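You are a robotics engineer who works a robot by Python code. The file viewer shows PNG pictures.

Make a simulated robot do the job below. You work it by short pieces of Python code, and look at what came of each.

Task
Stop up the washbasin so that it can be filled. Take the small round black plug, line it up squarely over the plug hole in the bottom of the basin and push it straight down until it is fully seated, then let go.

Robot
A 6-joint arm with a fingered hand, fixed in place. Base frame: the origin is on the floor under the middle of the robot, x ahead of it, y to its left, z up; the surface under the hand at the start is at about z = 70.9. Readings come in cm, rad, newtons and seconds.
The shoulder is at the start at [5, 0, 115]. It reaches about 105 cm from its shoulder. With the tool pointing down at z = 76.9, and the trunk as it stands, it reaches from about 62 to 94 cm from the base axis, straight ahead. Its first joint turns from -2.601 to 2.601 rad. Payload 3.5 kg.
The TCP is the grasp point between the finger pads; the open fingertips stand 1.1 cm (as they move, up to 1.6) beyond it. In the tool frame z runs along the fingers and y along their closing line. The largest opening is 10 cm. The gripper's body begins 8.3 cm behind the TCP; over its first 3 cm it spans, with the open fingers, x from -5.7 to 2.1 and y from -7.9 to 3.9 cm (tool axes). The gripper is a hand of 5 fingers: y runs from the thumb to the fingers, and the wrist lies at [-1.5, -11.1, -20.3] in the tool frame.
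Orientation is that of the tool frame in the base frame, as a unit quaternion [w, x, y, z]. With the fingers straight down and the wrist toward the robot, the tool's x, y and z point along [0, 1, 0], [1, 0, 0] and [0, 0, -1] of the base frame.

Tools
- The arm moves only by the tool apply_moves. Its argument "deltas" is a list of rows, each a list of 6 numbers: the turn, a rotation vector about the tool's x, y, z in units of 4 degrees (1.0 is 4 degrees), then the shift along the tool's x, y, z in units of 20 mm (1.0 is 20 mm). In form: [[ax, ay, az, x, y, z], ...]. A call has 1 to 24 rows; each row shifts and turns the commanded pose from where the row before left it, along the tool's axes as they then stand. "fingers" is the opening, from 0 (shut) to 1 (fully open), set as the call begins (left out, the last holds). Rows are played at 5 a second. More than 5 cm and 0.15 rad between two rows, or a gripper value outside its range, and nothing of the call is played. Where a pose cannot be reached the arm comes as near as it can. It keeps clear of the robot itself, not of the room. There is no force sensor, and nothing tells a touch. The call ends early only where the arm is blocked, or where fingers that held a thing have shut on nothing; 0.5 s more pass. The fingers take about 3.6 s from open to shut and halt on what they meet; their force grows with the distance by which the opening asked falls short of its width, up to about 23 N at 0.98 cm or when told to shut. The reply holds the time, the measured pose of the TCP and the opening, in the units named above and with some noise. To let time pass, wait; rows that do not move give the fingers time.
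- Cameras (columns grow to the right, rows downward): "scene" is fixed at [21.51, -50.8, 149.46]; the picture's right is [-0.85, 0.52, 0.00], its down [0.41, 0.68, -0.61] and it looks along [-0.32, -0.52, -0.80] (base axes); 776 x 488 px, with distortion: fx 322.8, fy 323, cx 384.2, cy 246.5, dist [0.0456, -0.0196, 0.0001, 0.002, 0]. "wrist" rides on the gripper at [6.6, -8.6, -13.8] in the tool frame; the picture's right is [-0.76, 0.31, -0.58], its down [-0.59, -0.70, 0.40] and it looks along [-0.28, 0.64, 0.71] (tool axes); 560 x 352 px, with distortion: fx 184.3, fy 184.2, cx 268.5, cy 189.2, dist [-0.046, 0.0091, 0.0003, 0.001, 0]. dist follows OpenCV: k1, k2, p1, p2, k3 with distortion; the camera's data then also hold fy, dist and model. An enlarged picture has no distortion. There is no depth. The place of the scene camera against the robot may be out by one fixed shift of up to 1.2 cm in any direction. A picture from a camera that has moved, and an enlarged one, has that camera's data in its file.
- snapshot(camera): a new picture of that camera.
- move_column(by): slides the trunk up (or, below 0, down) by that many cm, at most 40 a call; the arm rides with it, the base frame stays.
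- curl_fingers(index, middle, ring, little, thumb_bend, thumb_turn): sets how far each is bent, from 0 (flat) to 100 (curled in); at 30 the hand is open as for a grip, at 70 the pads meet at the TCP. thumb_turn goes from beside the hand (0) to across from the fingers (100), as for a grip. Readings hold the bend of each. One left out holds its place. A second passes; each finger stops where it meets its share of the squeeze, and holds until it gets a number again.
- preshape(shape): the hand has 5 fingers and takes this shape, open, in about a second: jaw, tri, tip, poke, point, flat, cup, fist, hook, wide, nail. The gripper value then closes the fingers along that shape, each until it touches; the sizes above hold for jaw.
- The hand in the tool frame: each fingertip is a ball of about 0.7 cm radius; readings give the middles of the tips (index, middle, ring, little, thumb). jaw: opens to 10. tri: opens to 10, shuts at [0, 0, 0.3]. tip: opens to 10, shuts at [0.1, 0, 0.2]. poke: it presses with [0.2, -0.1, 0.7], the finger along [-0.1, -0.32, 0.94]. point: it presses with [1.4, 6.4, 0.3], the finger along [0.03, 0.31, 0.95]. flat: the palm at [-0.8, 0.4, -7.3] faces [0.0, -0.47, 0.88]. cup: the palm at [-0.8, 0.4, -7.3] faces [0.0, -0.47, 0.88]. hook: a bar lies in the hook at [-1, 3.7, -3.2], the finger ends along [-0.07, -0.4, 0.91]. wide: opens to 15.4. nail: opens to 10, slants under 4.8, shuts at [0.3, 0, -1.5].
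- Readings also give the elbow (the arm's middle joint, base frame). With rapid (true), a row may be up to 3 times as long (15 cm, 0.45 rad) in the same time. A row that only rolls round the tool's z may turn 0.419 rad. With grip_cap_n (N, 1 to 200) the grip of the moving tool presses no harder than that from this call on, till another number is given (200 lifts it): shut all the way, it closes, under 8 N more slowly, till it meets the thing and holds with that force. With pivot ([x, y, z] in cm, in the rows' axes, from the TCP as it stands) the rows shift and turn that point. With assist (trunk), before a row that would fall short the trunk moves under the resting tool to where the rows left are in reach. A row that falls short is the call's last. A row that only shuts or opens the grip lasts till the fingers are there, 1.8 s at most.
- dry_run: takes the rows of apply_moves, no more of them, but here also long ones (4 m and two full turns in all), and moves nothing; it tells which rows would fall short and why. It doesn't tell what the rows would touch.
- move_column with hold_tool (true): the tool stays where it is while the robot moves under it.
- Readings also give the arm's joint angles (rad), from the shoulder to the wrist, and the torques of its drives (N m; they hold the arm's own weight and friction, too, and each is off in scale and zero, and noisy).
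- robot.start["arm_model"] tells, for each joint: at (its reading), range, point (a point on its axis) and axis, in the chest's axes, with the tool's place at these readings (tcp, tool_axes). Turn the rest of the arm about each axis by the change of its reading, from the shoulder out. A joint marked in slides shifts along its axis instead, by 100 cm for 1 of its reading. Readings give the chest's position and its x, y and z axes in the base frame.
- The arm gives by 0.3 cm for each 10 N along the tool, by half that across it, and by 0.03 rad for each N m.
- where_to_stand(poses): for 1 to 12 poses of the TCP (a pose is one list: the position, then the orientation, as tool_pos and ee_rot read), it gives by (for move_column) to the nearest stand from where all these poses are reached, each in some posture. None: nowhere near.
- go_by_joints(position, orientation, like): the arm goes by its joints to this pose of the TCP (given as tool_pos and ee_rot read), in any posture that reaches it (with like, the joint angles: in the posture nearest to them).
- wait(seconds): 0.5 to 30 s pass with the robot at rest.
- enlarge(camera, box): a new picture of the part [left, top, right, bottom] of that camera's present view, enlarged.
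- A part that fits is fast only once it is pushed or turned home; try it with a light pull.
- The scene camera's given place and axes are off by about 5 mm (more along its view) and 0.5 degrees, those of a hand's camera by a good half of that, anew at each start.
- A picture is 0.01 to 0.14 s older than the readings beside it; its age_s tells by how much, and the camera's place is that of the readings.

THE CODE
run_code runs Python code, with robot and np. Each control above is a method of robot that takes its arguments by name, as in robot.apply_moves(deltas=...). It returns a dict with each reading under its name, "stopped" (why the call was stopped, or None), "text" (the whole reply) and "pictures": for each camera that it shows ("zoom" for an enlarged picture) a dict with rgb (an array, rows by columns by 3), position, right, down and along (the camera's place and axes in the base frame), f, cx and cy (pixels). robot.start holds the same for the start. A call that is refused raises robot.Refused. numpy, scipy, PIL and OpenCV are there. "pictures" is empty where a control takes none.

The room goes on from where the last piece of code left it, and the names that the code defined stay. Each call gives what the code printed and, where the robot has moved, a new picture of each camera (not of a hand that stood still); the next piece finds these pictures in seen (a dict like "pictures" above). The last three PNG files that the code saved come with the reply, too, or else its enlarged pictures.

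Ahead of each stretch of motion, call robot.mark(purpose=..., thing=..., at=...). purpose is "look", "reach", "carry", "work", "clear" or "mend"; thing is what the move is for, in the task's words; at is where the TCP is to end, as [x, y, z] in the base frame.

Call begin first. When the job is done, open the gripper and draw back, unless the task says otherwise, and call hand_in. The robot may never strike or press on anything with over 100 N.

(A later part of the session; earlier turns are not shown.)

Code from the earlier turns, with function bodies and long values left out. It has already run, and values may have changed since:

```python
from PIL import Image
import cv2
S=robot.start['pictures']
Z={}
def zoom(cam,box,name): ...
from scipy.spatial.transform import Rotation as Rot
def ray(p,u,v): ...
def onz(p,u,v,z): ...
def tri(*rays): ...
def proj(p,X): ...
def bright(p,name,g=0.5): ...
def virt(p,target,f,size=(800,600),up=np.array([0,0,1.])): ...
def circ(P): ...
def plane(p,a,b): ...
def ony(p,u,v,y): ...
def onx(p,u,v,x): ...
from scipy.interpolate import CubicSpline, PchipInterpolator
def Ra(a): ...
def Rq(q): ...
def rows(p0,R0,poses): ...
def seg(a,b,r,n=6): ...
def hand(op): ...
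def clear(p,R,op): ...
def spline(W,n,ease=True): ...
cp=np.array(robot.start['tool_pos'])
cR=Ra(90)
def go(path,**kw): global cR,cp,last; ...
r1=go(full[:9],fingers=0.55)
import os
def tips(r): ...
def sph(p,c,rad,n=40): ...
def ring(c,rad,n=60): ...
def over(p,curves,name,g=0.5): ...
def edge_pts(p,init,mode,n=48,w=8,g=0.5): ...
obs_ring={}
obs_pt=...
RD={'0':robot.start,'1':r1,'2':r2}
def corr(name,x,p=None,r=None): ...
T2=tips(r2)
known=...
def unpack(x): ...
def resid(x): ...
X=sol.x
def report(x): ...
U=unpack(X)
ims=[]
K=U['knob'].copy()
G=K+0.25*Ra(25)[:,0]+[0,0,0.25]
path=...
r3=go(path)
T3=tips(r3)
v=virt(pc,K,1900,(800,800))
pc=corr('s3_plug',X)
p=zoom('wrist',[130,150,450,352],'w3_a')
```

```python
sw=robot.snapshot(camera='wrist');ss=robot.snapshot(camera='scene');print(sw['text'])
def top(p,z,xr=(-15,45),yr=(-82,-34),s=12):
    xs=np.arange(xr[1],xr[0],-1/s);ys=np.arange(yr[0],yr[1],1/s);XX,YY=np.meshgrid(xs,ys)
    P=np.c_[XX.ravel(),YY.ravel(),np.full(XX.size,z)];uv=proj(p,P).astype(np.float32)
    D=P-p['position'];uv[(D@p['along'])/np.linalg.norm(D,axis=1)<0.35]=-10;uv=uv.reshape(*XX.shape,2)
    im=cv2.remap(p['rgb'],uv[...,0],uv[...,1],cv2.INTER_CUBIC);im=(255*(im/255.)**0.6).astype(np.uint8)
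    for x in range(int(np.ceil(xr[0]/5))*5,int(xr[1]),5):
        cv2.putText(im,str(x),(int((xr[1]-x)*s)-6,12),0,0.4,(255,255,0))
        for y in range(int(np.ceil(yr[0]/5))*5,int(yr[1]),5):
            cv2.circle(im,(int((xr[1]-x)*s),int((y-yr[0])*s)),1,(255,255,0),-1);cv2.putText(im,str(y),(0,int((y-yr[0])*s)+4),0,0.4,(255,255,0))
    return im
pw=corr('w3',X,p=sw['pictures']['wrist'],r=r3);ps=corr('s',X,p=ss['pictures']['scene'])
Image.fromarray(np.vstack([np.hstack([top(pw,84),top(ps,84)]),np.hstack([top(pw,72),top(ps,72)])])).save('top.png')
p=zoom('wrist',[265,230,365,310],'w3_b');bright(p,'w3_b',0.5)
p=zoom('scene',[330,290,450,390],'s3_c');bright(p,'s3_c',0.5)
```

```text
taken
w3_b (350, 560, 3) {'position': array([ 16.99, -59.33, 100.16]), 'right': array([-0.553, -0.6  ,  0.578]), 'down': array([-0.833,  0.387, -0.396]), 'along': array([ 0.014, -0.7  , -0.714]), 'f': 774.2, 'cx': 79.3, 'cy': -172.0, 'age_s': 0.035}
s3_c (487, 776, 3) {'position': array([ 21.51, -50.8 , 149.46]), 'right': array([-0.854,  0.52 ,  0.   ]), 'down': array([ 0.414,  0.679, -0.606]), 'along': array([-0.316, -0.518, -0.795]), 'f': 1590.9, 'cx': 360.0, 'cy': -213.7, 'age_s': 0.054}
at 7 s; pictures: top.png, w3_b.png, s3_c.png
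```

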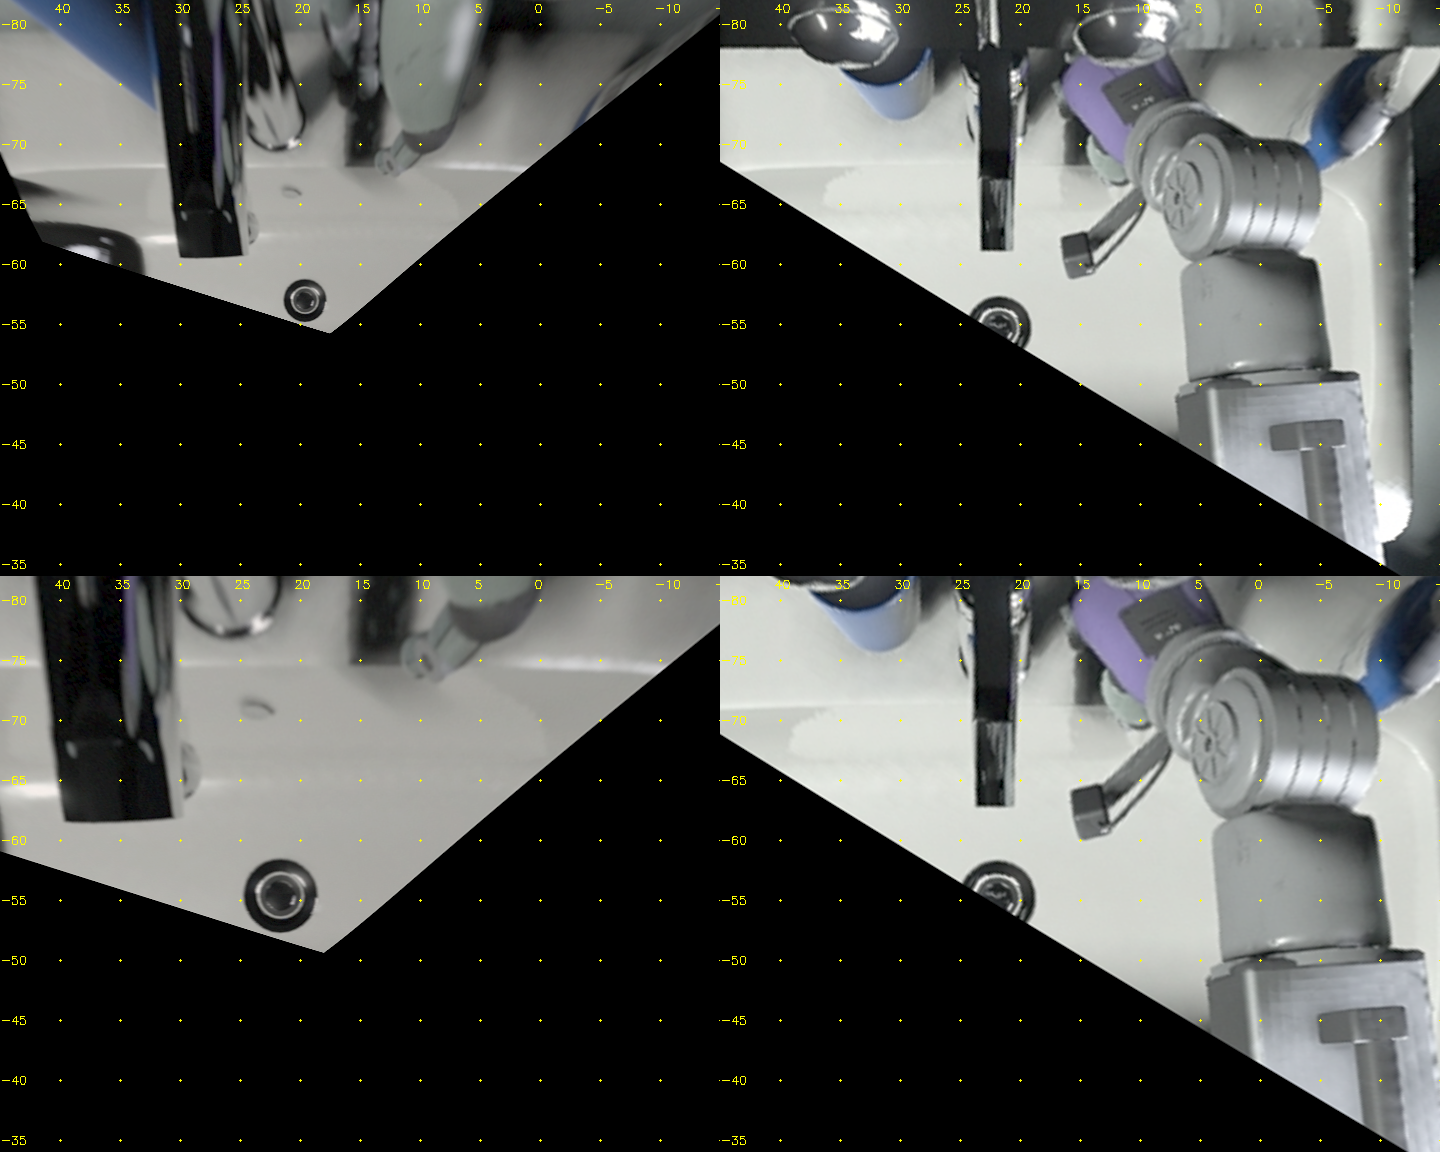

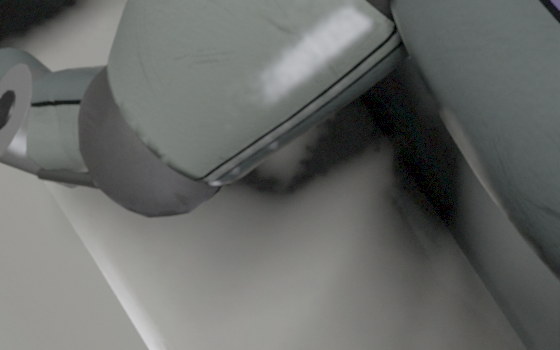

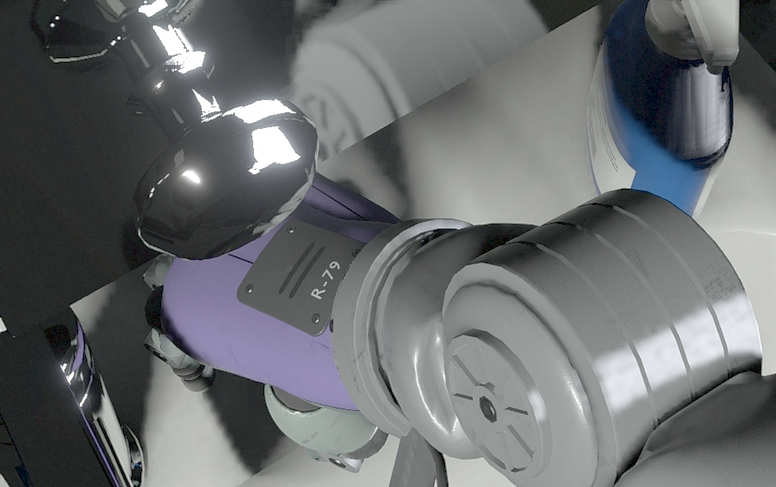

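```python
robot.mark(purpose='mend',thing='small round black plug',at=[10.6,-70.3,91.8])
path=[[cp[0],cp[1],87.1,25],[cp[0],cp[1],88.3,25],[14.4,-69.85,89.7,25],[13.7,-69.9,90.9,25],[12.5,-70.05,91.6,25],[11.3,-70.2,91.8,25],[10.6,-70.3,91.8,25]]
r4=go(path)
p=zoom('wrist',[180,170,330,300],'w4_a');bright(p,'w4_a',0.5)
p=zoom('scene',[330,290,470,420],'s4_a');bright(p,'s4_a',0.5)
```

```text
t: 8.7
tool_pos: [10.66, -70.34, 91.88]
ee_rot: [0.0, 0.976, 0.218, 0.0]
opening: 3.99
shape: jaw
bend: [54.0, 54.0, 54.0, 57.0, 54.0, 100.0]
fingertips: [[0.58, 2.68, 0.43], [-1.15, 2.61, 0.4], [-2.72, 2.73, 0.09], [-4.22, 2.74, -1.19], [-0.02, -2.78, 0.25]]
joint angles: [1.576, 1.525, 0.0, 0.127, 0.321, -0.951, -0.553]
joint torques: [0.34, 15.98, -0.08, -0.31, 0.4, 0.85, 0.0]
elbow: [4.67, -50.7, 112.9]
joints allow a turn about the tool's z of: [2.618, -1.92]
trunk travel left (down, up): [-64.5, 6.5]
chest position: [-0.09, -0.08, 114.92]
chest axes: [[1.0, 0.0, 0.0006], [0.0, 1.0, 0.0009], [-0.0006, -0.0009, 1.0]]
cmd [ 10.6 -70.3  91.8] stopped None
w4_a (350, 560, 3) {'position': array([ 12.88, -59.69, 105.45]), 'right': array([-0.556, -0.599,  0.577]), 'down': array([-0.831,  0.388, -0.398]), 'along': array([ 0.014, -0.701, -0.713]), 'f': 484.2, 'cx': 317.2, 'cy': 50.9, 'age_s': 0.031}
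s4_a (487, 776, 3) {'position': array([ 21.51, -50.8 , 149.46]), 'right': array([-0.854,  0.52 ,  0.   ]), 'down': array([ 0.414,  0.679, -0.606]), 'along': array([-0.316, -0.518, -0.795]), 'f': 1228.1, 'cx': 328.7, 'cy': -164.7, 'age_s': 0.049}
at 9 s; pictures: scene, wrist, w4_a.png, s4_a.png
```

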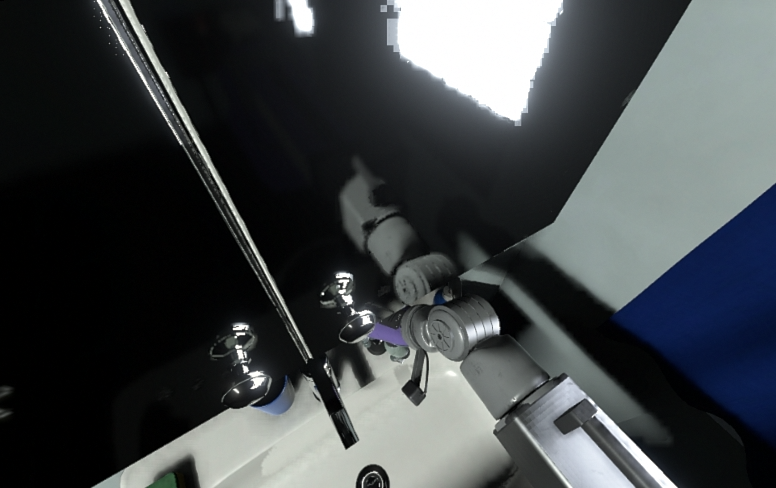

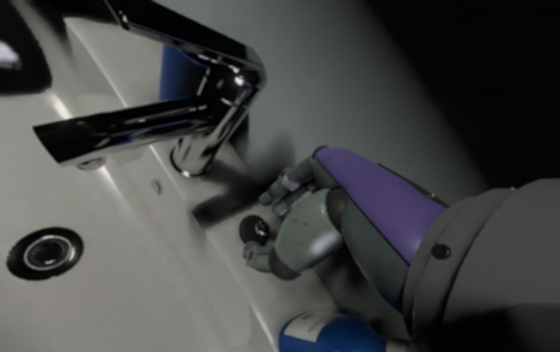

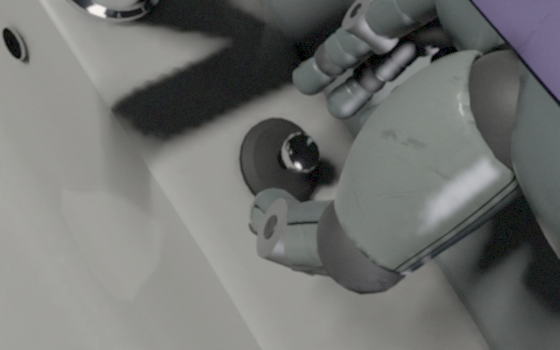

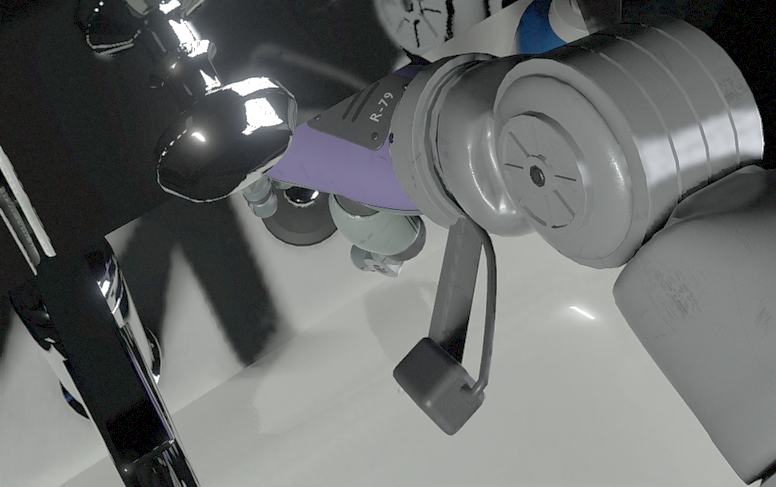

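```python
S4=dict(seen);RD['3']=r3;RD['4']=r4
p=zoom('wrist',[228,200,290,256],'w4_plug');os.remove('w4_plug.png');pc=corr('w4_plug',X)
K0=onz(corr('w4_a',X),301,152,U['knob'][2]);print(K0)
v=virt(p,K0,1900,(800,700));Z['v4p']=v;vc=corr('v4p',X)
over(vc,[(sph(vc,K0,1.0),(0,255,0)),(ring([K0[0],K0[1],U['rim'][2]],U['rim'][3]),(0,255,0))],'v4p',0.45)
p=zoom('scene',[355,325,400,365],'s4_plug');pc=corr('s4_plug',X)
over(pc,[(sph(pc,t,0.7),(255,0,0)) for t in tips(r4)[[0,4]]]+[(sph(pc,K0,1.0),(0,255,0)),(ring([K0[0],K0[1],U['rim'][2]],U['rim'][3]),(0,255,0))],'s4_plug')
print('wall',[onz(corr('w0_plug',X),*q,z) for q in [(486,122),(452,345)] for z in (83.5,84,84.3)])
```

```text
w4_plug (350, 560, 3) {'position': array([ 12.88, -59.69, 105.45]), 'right': array([-0.556, -0.599,  0.577]), 'down': array([-0.831,  0.388, -0.398]), 'along': array([ 0.014, -0.701, -0.713]), 'f': 1140.0, 'cx': 339.4, 'cy': -66.9, 'age_s': 0.031}
[  9.217 -73.94   86.187]
s4_plug (487, 776, 3) {'position': array([ 21.51, -50.8 , 149.46]), 'right': array([-0.854,  0.52 ,  0.   ]), 'down': array([ 0.414,  0.679, -0.606]), 'along': array([-0.316, -0.518, -0.795]), 'f': 3975.6, 'cx': 470.5, 'cy': -963.0, 'age_s': 0.049}
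wall [array([ 21.934, -79.808,  83.5  ]), array([ 21.798, -79.347,  84.   ]), array([ 21.717, -79.07 ,  84.3  ]), array([ 14.854, -80.027,  83.5  ]), array([ 14.833, -79.562,  84.   ]), array([ 14.82 , -79.283,  84.3  ])]
at 9 s; pictures: v4p.png, s4_plug.png
```

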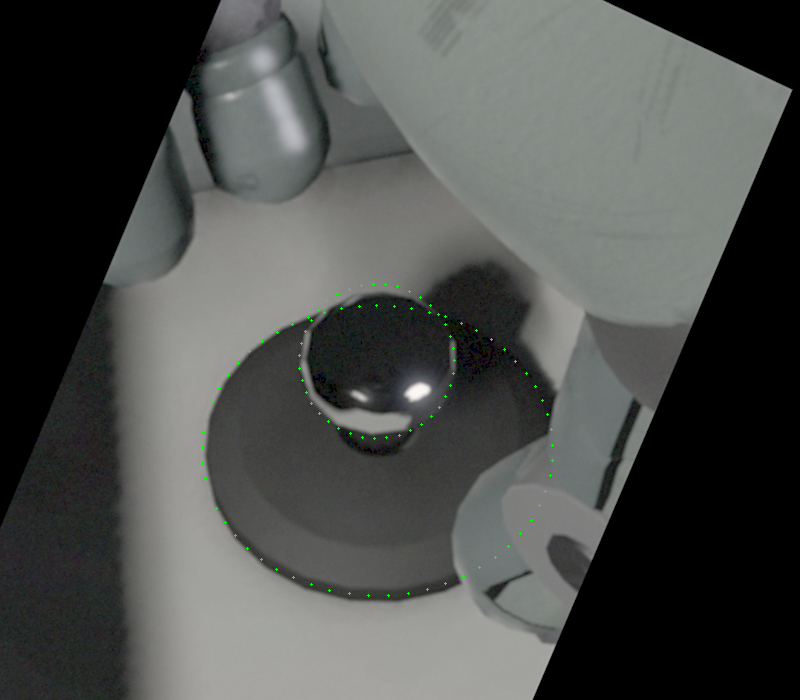

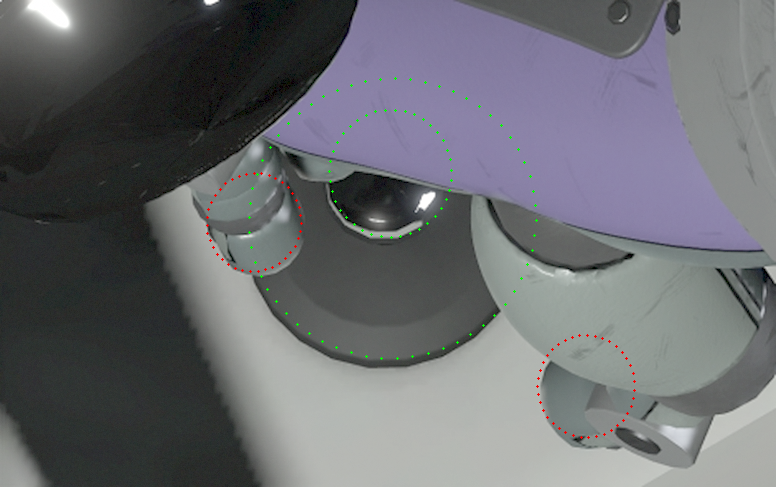

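```python
def totool(r,P): return (np.array(P)-np.array(r['tool_pos']))@Rq(r['ee_rot'])
sh=corr('s1_hand',X);wh=corr('w1_hand',X)
Pp,e=tri(ray(sh,473,321),ray(wh,303,42));print('index PIP',totool(r1,Pp),e)
for n,q in dict(mid=[(388,208),(401,135)],ring=[(431,122),(446,56)],idx=[(441,315),(449,238)],lit=[(510,42),(530,5)]).items():
    print(n,[totool(r1,onz(sh,*a,z)) for a in q for z in (Pp[2],Pp[2]+1)])
print('knuckles',[totool(r1,onz(sh,*a,109)) for a in [(497,190),(512,90),(545,35),(525,290)]])
vc=corr('v4p',X)
print('wall',[onz(vc,*q,z) for q in [(330,168),(410,152)] for z in (83.6,84.0,84.3)])
# ledge height from its front edge (wrist 2 vs scene)
n1,c1=plane(corr('v2p',X),(15,497),(330,431));n2,c2=plane(corr('s1_plug',X),(248,487),(745,172));n3,c3=plane(corr('v1p',X),(192,405),(552,450))
print('ledge edge',np.linalg.solve([n1,n2,[1,0,0]],[c1,c2,16]),np.linalg.solve([n3,n2,[1,0,0]],[c3,c2,15]))
r4w=[(206,440),(216,398),(250,352),(300,319),(218,505),(255,556),(310,587),(375,596),(440,586),(550,425)]
r4s=[(253,280),(272,315),(310,349),(350,363),(390,366),(430,361),(470,343),(500,315)]
for z in (84,84.2,84.4,84.6): print(z,circ([onz(vc,*q,z) for q in r4w]),circ([onz(corr('s4_plug',X),*q,z) for q in r4s]))
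print(tri(ray(vc,380,362),ray(corr('s4_plug',X),389,177)))
```

```text
index PIP [ 1.569  3.7   -3.456] [np.float64(0.024557141136391368), np.float64(0.024557141136389883)]
mid [array([-0.43 ,  6.017, -3.443]), array([-0.233,  5.944, -4.444]), array([-2.047,  6.018, -3.437]), array([-1.814,  5.945, -4.438])]
ring [array([-2.451,  5.367, -3.438]), array([-2.21 ,  5.309, -4.439]), array([-4.008,  5.276, -3.432]), array([-3.732,  5.22 , -4.434])]
idx [array([ 1.545,  4.421, -3.454]), array([ 1.698,  4.384, -4.455]), array([-0.037,  4.514, -3.448]), array([ 0.151,  4.474, -4.449])]
lit [array([-4.592,  3.79 , -3.435]), array([-4.303,  3.766, -4.436]), array([-5.553,  3.435, -3.432]), array([-5.242,  3.42 , -4.433])]
knuckles [array([-0.129,  3.489, -8.57 ]), array([-2.135,  3.479, -8.563]), array([-3.383,  2.943, -8.56 ]), array([ 1.613,  2.648, -8.578])]
wall [array([  8.545, -79.729,  83.6  ]), array([  8.62 , -79.366,  84.   ]), array([  8.677, -79.093,  84.3  ]), array([  7.228, -79.753,  83.6  ]), array([  7.327, -79.39 ,  84.   ]), array([  7.401, -79.117,  84.3  ])]
ledge edge [ 16.    -68.122  83.863] [ 15.    -68.154  83.737]
84 [  9.144 -74.149   2.439   0.024] [  9.281 -73.988   2.454   0.017]
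84.2 [  9.177 -74.016   2.417   0.024] [  9.317 -73.921   2.446   0.017]
84.4 [  9.21  -73.882   2.395   0.024] [  9.353 -73.853   2.439   0.017]
84.6 [  9.243 -73.748   2.372   0.023] [  9.389 -73.786   2.431   0.017]
(array([  9.229, -73.885,  86.211]), [np.float64(0.04502695910474601), np.float64(0.04502695910474593)])
at 9 s; pictures: none, as the robot has not moved
```

```python
def Rat(a,t): return Ra(a)@Rot.from_rotvec([-np.radians(t),0,0]).as_matrix()
def hand(op):
    h=op/2+0.7;H={};k=(op-5.4)*0.2
    H['fing']=sum([seg([x,h,z],[xp,yp+k,-3.5],0.8)+seg([xp,yp+k,-3.5],[xp,2.6,-8.5],1.0) for x,z,xp,yp in [(0.6,0.3,0.8,3.7),(-1.1,.4,-1.2,5.2),(-2.8,0,-3.2,4.5),(-4.3,-1.2,-5,3.0)]],[])
    H['thumb']=seg([0,-h,0.3],[0,-h-1.4,-1.6],0.85)+seg([0,-h-1.4,-1.6],[0,-4.3,-4.5],1.1)+seg([0,-4.3,-4.5],[0,-3,-9],1.8)
    H['palm']=seg([-1.5,-0.5,-9.5],[-1.5,-5,-12.5],3.8)+seg([-1.5,-5,-12.5],[-1.5,-11.1,-20.3],3.7)
    H['cam']=[[7.0,-9.2,-14.5,2.2]]
    return {k:np.array(v) for k,v in H.items()}
OB={'cab':([-14,-80,116.4],[58,-64.6,190]),'kn1':([15.7,-65,121.5],[18.8,-62,125]),
    'lever':([20.8,-72,97.5],[23,-62.8,100.5]),'spout':([20.5,-71,89.5],[23.2,-59.6,93.8]),'ledge':([-12,-80,60],[56,-66.5,83.9]),'wall':([-50,-90,0],[100,-79.4,200]),
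    'rim':([-12,-41.5,60],[56,-36.4,84]),'bottle':([-8,-78,84],[-1,-67,110]),'srim':([-12,-80,60],[-7,-36,84])}
def clear(p,R,op):
    res=[]
    for k,H in hand(op).items():
        P=p+H[:,:3]@R.T
        for n,(lo,hi) in OB.items():
            d=np.linalg.norm(np.maximum(np.maximum(np.array(lo)-P,P-np.array(hi)),0),axis=1)-H[:,3];res.append((round(float(d.min()),1),k,n))
        d=np.hypot(np.maximum(np.linalg.norm(P[:,:2]-[21.9,-71.6],axis=1)-2.5,0),np.maximum(P[:,2]-99.5,0))-H[:,3];res.append((round(float(d.min()),1),k,'tap'))
    return sorted(res)[:3]
def spline(W,n,ease=True):
    W=np.array(W,float);s=np.r_[0,np.cumsum(np.linalg.norm(np.diff(W*[1,1,1,0.1,0.1],axis=0),axis=1))];s/=s[-1]
    t=np.linspace(0,1,n+1)[1:]
    if ease: t=0.4*t+0.6*(3*t**2-2*t**3)
    return PchipInterpolator(s,W)(t)
def go(path,**kw):
    global cp,cR,last
    poses=[(np.array(w[:3],float),Rat(w[3],w[4])) for w in path]
    r=robot.apply_moves(deltas=rows(cp,cR,poses),**kw);cp,cR=poses[-1];last=r
    print(r['text']);print('cmd',cp,'stopped',r['stopped']);return r
K=np.array([9.25,-73.87,86.2]);Rg=Rat(10,15);G=K-Rg@[-0.27,0.0,0.3];print(G)
path=spline([[*cp,25,0],[9.8,-72.7,90.2,14,11],[G[0],G[1]+0.25,88.3,10,15],[*G,10,15]],9)
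for i,w in enumerate(path):
    R=Rat(w[3],w[4]);H=hand(3.4);d=min((np.linalg.norm(w[:3]+h[:,:3]@R.T-K,axis=1)-h[:,3]-1).min() for h in H.values())
    print(i,w,clear(w[:3],R,3.4),round(d,2))
print(robot.dry_run(deltas=rows(cp,cR,[(w[:3],Rat(w[3],w[4])) for w in path]))['text'])
```

```text
[  9.502 -73.747  86.49 ]
0 [ 10.461 -70.728  91.67   23.083   1.917] [(2.6, 'palm', 'cab'), (2.8, 'fing', 'wall'), (3.9, 'palm', 'bottle')] 3.5
1 [ 10.264 -71.331  91.392  20.361   4.639] [(2.4, 'fing', 'wall'), (3.6, 'palm', 'cab'), (3.9, 'palm', 'bottle')] 3.26
2 [ 10.046 -71.99   90.941  17.352   7.648] [(2.0, 'fing', 'wall'), (3.9, 'palm', 'bottle'), (4.8, 'palm', 'wall')] 2.95
3 [  9.839 -72.589  90.34   14.535  10.465] [(1.6, 'fing', 'wall'), (3.8, 'palm', 'bottle'), (4.8, 'palm', 'wall')] 2.6
4 [  9.647 -73.076  89.553  11.938  13.062] [(1.3, 'fing', 'wall'), (3.9, 'palm', 'bottle'), (4.0, 'thumb', 'ledge')] 2.08
5 [  9.512 -73.428  88.583  10.126  14.874] [(1.1, 'fing', 'wall'), (2.9, 'thumb', 'ledge'), (3.9, 'palm', 'bottle')] 1.19
6 [  9.502 -73.612  87.712  10.     15.   ] [(0.9, 'fing', 'wall'), (2.1, 'thumb', 'ledge'), (3.2, 'fing', 'ledge')] 0.69
7 [  9.502 -73.715  86.982  10.     15.   ] [(0.8, 'fing', 'wall'), (1.3, 'thumb', 'ledge'), (2.5, 'fing', 'ledge')] 0.52
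8 [  9.502 -73.747  86.49   10.     15.   ] [(0.8, 'fing', 'wall'), (0.8, 'thumb', 'ledge'), (2.0, 'fing', 'ledge')] 0.57
every row is in reach
fingertips at the last pose, as now bent (base frame): [[10.5, -76.3, 86.9], [8.9, -76.6, 86.9], [7.3, -76.9, 87.2], [5.8, -76.8, 88.5], [9.0, -71.1, 85.6]]
at 9 s; pictures: scene, wrist
```

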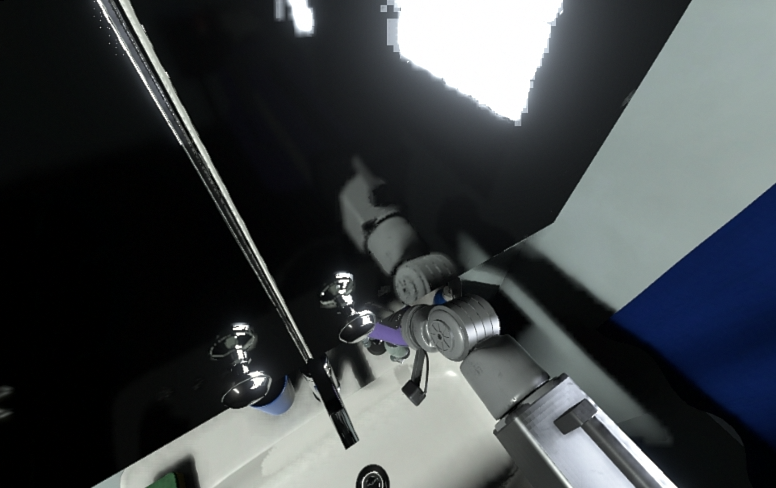

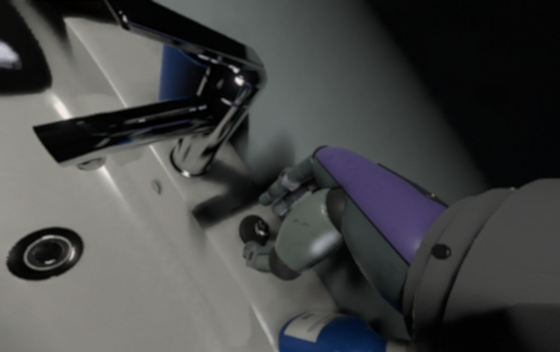

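```python
robot.mark(purpose='reach',thing='small round black plug',at=[float(a) for a in G])
r5=go(path,fingers=0.34);RD['5']=r5
def look(r,k,K,name=None):
    T=tips(r);RD[k]=r
    p=zoom('wrist',[228,190,300,268],'w%s_tips'%k);os.remove('w%s_tips.png'%k)
    v=virt(p,K,1900,(800,800));Z['v%st'%k]=v;v=corr('v%st'%k,X)
    rim=ring([K[0],K[1],K[2]-1.85],2.4)
    over(v,[(sph(v,t,0.7),(255,0,0)) for t in T[[0,1,4]]]+[(sph(v,K,1.0),(0,255,0)),(rim,(0,255,0))],'v%st'%k,0.45)
    u,w=proj(corr('s',X,p=S['scene']),K)[0];w=min(w,488-21)
    p=zoom('scene',[int(u-26),int(w-21),int(u+26),int(w+21)],'s%s_plug'%k);pc=corr('s%s_plug'%k,X)
    over(pc,[(sph(pc,t,0.7),(255,0,0)) for t in T[[0,1,4]]]+[(sph(pc,K,1.0),(0,255,0)),(rim,(0,255,0))],'s%s_plug'%k)
look(r5,'5',K)
```

```text
t: 10.9
tool_pos: [9.54, -73.72, 86.51]
ee_rot: [0.13, 0.988, 0.085, 0.013]
opening: 3.34
shape: jaw
bend: [56.0, 56.0, 56.0, 56.0, 57.0, 100.0]
fingertips: [[0.62, 2.34, 0.39], [-1.09, 2.41, 0.42], [-2.68, 2.48, 0.05], [-4.22, 2.76, -1.08], [0.05, -2.4, 0.32]]
joint angles: [1.566, 1.374, 0.0, 0.113, 0.284, -0.49, -0.354]
joint torques: [0.19, 15.66, 0.68, -3.75, 0.25, 1.21, 0.05]
elbow: [5.2, -48.15, 105.5]
joints allow a turn about the tool's z of: [0.0, -2.793]
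trunk travel left (down, up): [-64.5, 6.5]
chest position: [-0.09, -0.08, 114.92]
chest axes: [[1.0, 0.0, 0.0006], [0.0, 1.0, 0.0008], [-0.0006, -0.0008, 1.0]]
cmd [  9.502 -73.747  86.49 ] stopped None
w5_tips (350, 560, 3) {'position': array([ 13.9 , -60.89,  97.44]), 'right': array([-0.723, -0.274,  0.634]), 'down': array([-0.676,  0.467, -0.57 ]), 'along': array([-0.14 , -0.841, -0.523]), 'f': 818.3, 'cx': 300.4, 'cy': -3.8, 'age_s': 0.025}
s5_plug (487, 776, 3) {'position': array([ 21.51, -50.8 , 149.46]), 'right': array([-0.854,  0.52 ,  0.   ]), 'down': array([ 0.414,  0.679, -0.606]), 'along': array([-0.316, -0.518, -0.795]), 'f': 3790.9, 'cx': 472.7, 'cy': -837.3, 'age_s': 0.044}
at 11 s; pictures: scene, wrist, v5t.png, s5_plug.png
```

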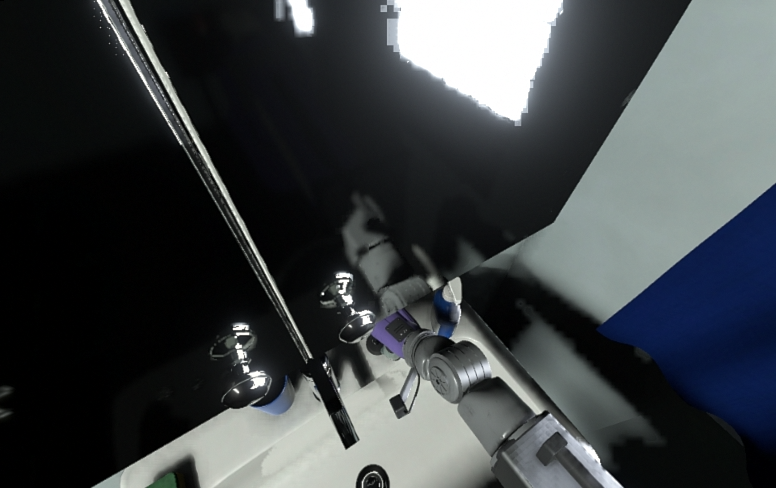

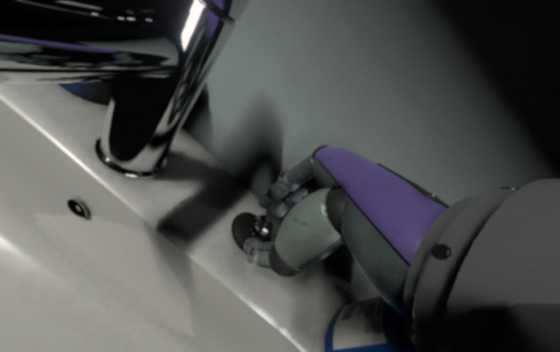

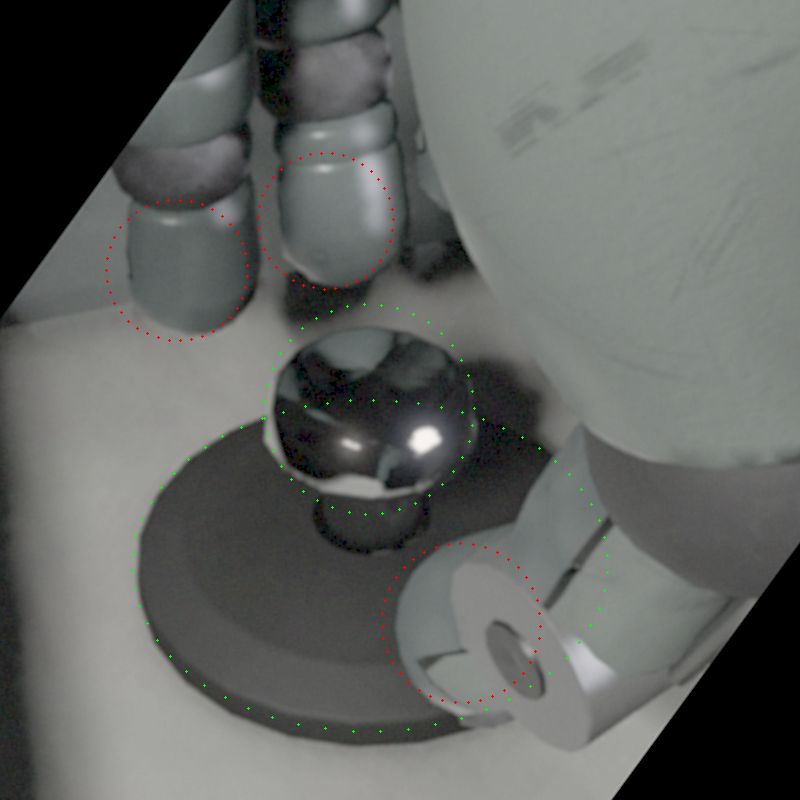

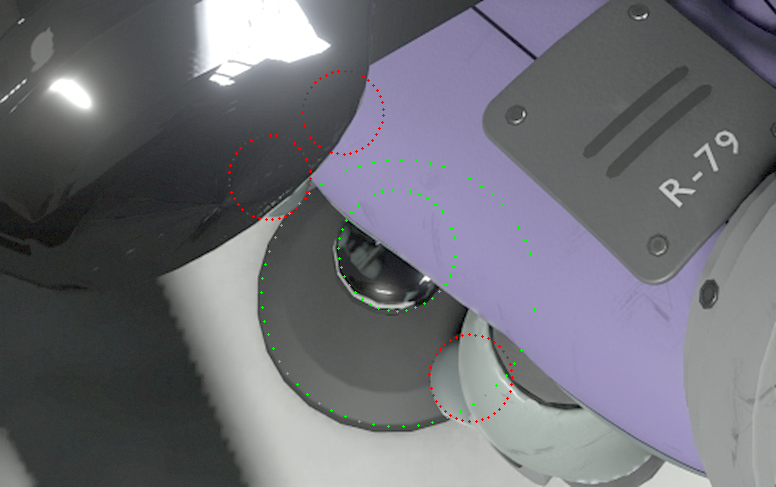

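```python
r6=go([[*G,10,15]],fingers=0.0,grip_cap_n=16)
look(r6,'6',K)
```

```text
t: 13.1
tool_pos: [9.54, -73.71, 86.55]
ee_rot: [0.13, 0.988, 0.085, 0.013]
opening: 1.28
shape: jaw
bend: [67.0, 68.0, 71.0, 70.0, 61.0, 100.0]
fingertips: [[0.63, 1.09, 0.26], [-1.1, 0.93, 0.44], [-2.67, 0.65, 0.02], [-4.3, 0.82, -1.16], [0.09, -1.72, 0.19]]
joint angles: [1.566, 1.374, 0.0, 0.113, 0.283, -0.492, -0.353]
joint torques: [0.11, 15.44, 0.52, -3.76, 0.14, 1.04, 0.11]
elbow: [5.5, -48.52, 105.46]
joints allow a turn about the tool's z of: [0.0, -2.793]
trunk travel left (down, up): [-64.5, 6.5]
chest position: [-0.09, -0.07, 114.92]
chest axes: [[1.0, 0.0, 0.0006], [0.0, 1.0, 0.0008], [-0.0006, -0.0008, 1.0]]
cmd [  9.502 -73.747  86.49 ] stopped None
w6_tips (350, 560, 3) {'position': array([ 13.9 , -60.89,  97.49]), 'right': array([-0.723, -0.274,  0.634]), 'down': array([-0.676,  0.468, -0.569]), 'along': array([-0.14 , -0.84 , -0.524]), 'f': 818.3, 'cx': 300.4, 'cy': -3.8, 'age_s': 0.036}
s6_plug (487, 776, 3) {'position': array([ 21.51, -50.8 , 149.46]), 'right': array([-0.854,  0.52 ,  0.   ]), 'down': array([ 0.414,  0.679, -0.606]), 'along': array([-0.316, -0.518, -0.795]), 'f': 3790.9, 'cx': 472.7, 'cy': -837.3, 'age_s': 0.055}
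at 13 s; pictures: scene, wrist, v6t.png, s6_plug.png
```

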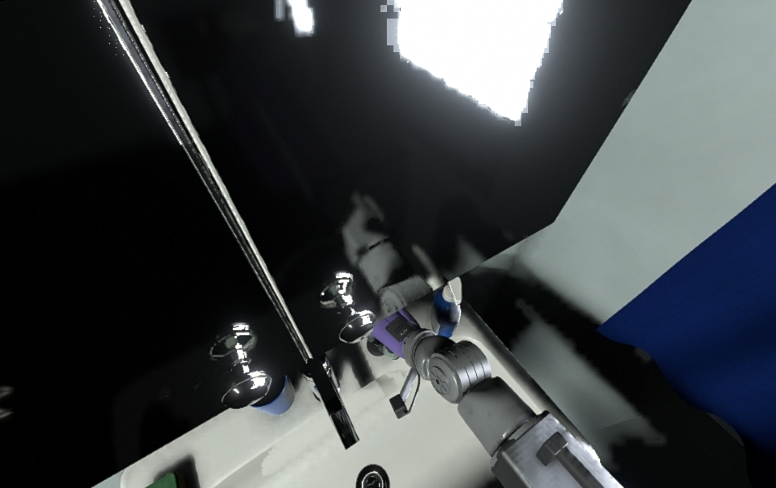

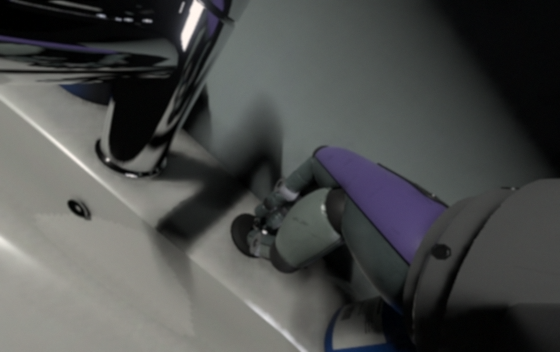

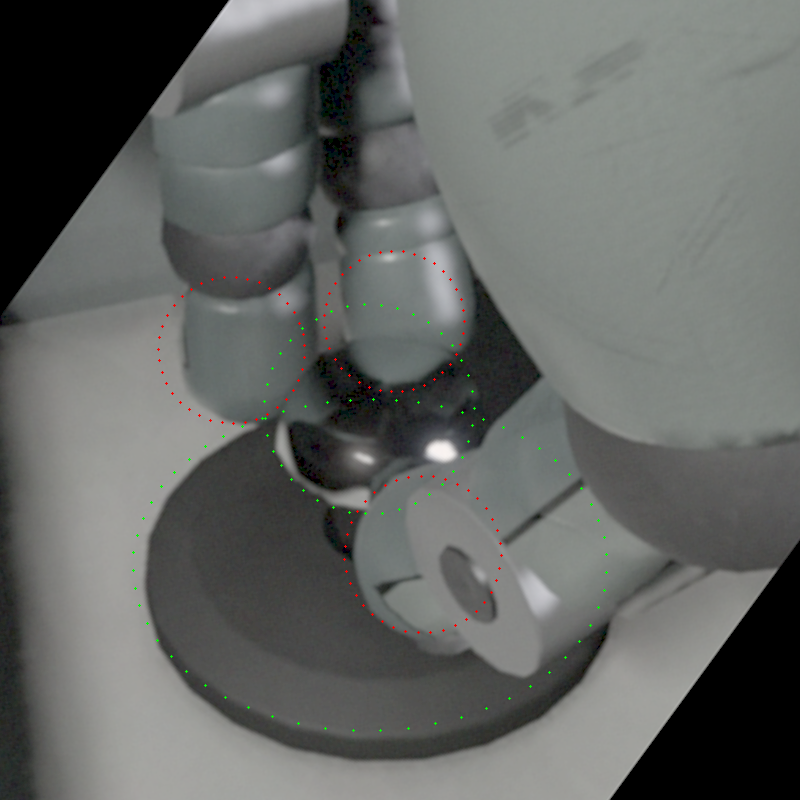

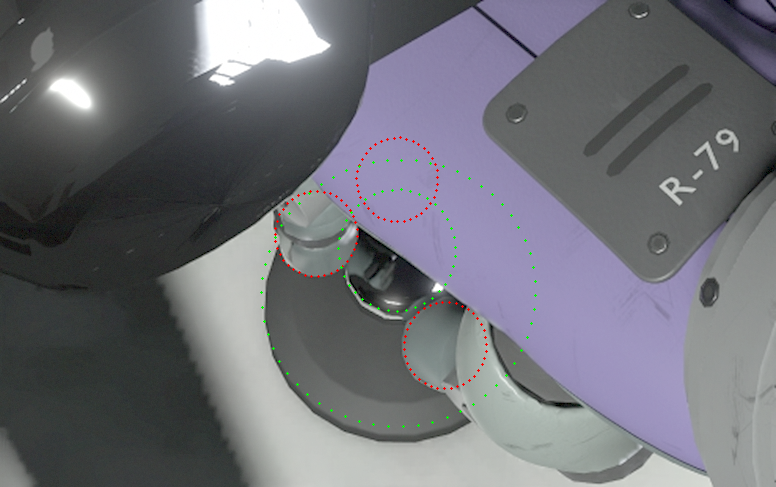

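```python
D=np.array([21.9,-55.14,70.35])
robot.mark(purpose='carry',thing='small round black plug',at=[22.3,-55.1,73.0])
r7=go([[G[0],G[1],G[2]+0.5,10,15],[G[0],G[1]+0.05,G[2]+1.3,10,15],[G[0],G[1]+0.4,G[2]+2.2,10.5,15],[G[0],G[1]+1.2,G[2]+2.8,12,15]])
kt=np.array([-0.28,-0.2,0.28])
look(r7,'7',np.array(r7['tool_pos'])+Rq(r7['ee_rot'])@kt)
Rd=Rat(60,15);E=D+[0,0,5.6]-Rd@kt;print(E)
carry=spline([[*cp,12,15],[10.2,-66.5,89.4,25,15],[13,-59.8,86.3,42,15],[18.5,-55.8,80.3,56,15],[*E,60,15]],17)
for i,w in enumerate(carry): print(i,w,clear(w[:3],Rat(w[3],w[4]),1.5),w[:3]+Rat(w[3],w[4])@[-1.5,-11.1,-20.3])
print(robot.dry_run(deltas=rows(cp,cR,[(w[:3],Rat(w[3],w[4])) for w in carry]+[(E-[0,0,4.5],Rd)]))['text'])
```

```text
t: 14.3
tool_pos: [9.5, -72.57, 89.51]
ee_rot: [0.132, 0.986, 0.103, 0.013]
opening: 0.84
shape: jaw
bend: [67.0, 67.0, 71.0, 71.0, 63.0, 100.0]
fingertips: [[0.59, 1.01, 0.3], [-1.1, 0.93, 0.44], [-2.7, 0.47, 0.04], [-4.3, 0.82, -1.16], [0.01, -1.67, 0.31]]
joint angles: [1.574, 1.417, 0.0, 0.098, 0.323, -0.539, -0.41]
joint torques: [-1.05, 15.5, -0.08, -2.02, 0.24, 1.31, 0.1]
elbow: [4.71, -47.1, 107.61]
joints allow a turn about the tool's z of: [3.142, -2.793]
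trunk travel left (down, up): [-64.5, 6.5]
chest position: [-0.09, -0.07, 114.92]
chest axes: [[1.0, 0.0, 0.0006], [0.0, 1.0, 0.0008], [-0.0006, -0.0008, 1.0]]
cmd [  9.502 -72.547  89.29 ] stopped None
w7_tips (350, 560, 3) {'position': array([ 13.53, -59.51, 100.21]), 'right': array([-0.709, -0.297,  0.64 ]), 'down': array([-0.696,  0.44 , -0.567]), 'along': array([-0.113, -0.847, -0.519]), 'f': 818.3, 'cx': 300.4, 'cy': -3.8, 'age_s': 0.049}
s7_plug (487, 776, 3) {'position': array([ 21.51, -50.8 , 149.46]), 'right': array([-0.854,  0.52 ,  0.   ]), 'down': array([ 0.414,  0.679, -0.606]), 'along': array([-0.316, -0.518, -0.795]), 'f': 3790.9, 'cx': 425.6, 'cy': -837.3, 'age_s': 0.035}
[ 22.145 -54.958  76.272]
0 [  9.528 -71.669  89.329  13.781  15.   ] [(3.2, 'fing', 'wall'), (3.8, 'palm', 'bottle'), (3.9, 'thumb', 'ledge')] [  4.265 -56.51  106.065]
1 [  9.612 -70.485  89.366  16.229  15.   ] [(3.9, 'palm', 'bottle'), (4.0, 'thumb', 'ledge'), (4.3, 'fing', 'wall')] [  3.707 -55.565 106.102]
2 [  9.777 -69.061  89.391  19.256  15.   ] [(4.0, 'thumb', 'ledge'), (4.2, 'palm', 'bottle'), (4.7, 'fing', 'ledge')] [  3.093 -54.474 106.126]
3 [ 10.027 -67.468  89.399  22.778  15.   ] [(4.0, 'thumb', 'ledge'), (4.7, 'fing', 'ledge'), (4.7, 'palm', 'bottle')] [  2.458 -53.318 106.135]
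4 [ 10.357 -65.761  89.347  26.733  15.   ] [(4.3, 'thumb', 'ledge'), (4.6, 'fing', 'ledge'), (5.4, 'palm', 'bottle')] [  1.83  -52.167 106.083]
5 [ 10.91  -63.899  88.832  31.177  15.   ] [(4.2, 'fing', 'ledge'), (4.8, 'thumb', 'ledge'), (6.5, 'palm', 'bottle')] [  1.356 -51.007 105.567]
6 [ 11.683 -62.029  87.89   35.839  15.   ] [(3.9, 'fing', 'ledge'), (5.6, 'thumb', 'ledge'), (6.0, 'fing', 'spout')] [  1.113 -49.956 104.625]
7 [ 12.602 -60.369  86.756  40.312  15.   ] [(3.8, 'fing', 'ledge'), (5.0, 'fing', 'spout'), (6.6, 'thumb', 'ledge')] [  1.122 -49.158 103.491]
8 [ 13.619 -59.065  85.621  44.314  15.   ] [(4.0, 'fing', 'spout'), (4.1, 'fing', 'ledge'), (6.4, 'palm', 'spout')] [  1.385 -48.682 102.357]
9 [ 14.85  -57.91   84.279  48.135  15.   ] [(3.0, 'fing', 'spout'), (4.2, 'fing', 'ledge'), (5.4, 'palm', 'spout')] [  1.952 -48.365 101.015]
10 [ 16.191 -56.939  82.821  51.552  15.   ] [(2.2, 'fing', 'spout'), (4.4, 'palm', 'spout'), (4.6, 'fing', 'ledge')] [  2.747 -48.18   99.556]
11 [ 17.516 -56.205  81.378  54.327  15.   ] [(1.9, 'fing', 'spout'), (3.6, 'palm', 'spout'), (4.7, 'fing', 'ledge')] [  3.663 -48.107  98.113]
12 [ 18.72  -55.725  80.058  56.328  15.   ] [(2.2, 'fing', 'spout'), (2.8, 'palm', 'spout'), (4.9, 'fing', 'ledge')] [  4.593 -48.116  96.794]
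13 [ 19.808 -55.387  78.86   57.802  15.   ] [(2.1, 'fing', 'spout'), (2.4, 'palm', 'spout'), (4.4, 'cam', 'rim')] [  5.49  -48.144  95.595]
14 [ 20.769 -55.151  77.797  58.878  15.   ] [(2.4, 'fing', 'spout'), (2.4, 'palm', 'spout'), (3.3, 'cam', 'rim')] [  6.318 -48.178  94.532]
15 [ 21.561 -55.016  76.919  59.588  15.   ] [(2.5, 'cam', 'rim'), (2.6, 'palm', 'spout'), (2.9, 'fing', 'spout')] [  7.024 -48.223  93.655]
16 [ 22.145 -54.958  76.272  60.     15.   ] [(1.8, 'cam', 'rim'), (2.8, 'palm', 'spout'), (3.4, 'fing', 'spout')] [  7.559 -48.269  93.008]
every row is in reach
fingertips at the last pose, as now bent (base frame): [[23.4, -55.0, 71.8], [22.5, -56.5, 71.7], [21.2, -57.5, 72.0], [20.4, -58.9, 73.2], [20.8, -54.2, 71.1]]
at 14 s; pictures: scene, wrist, v7t.png, s7_plug.png
```

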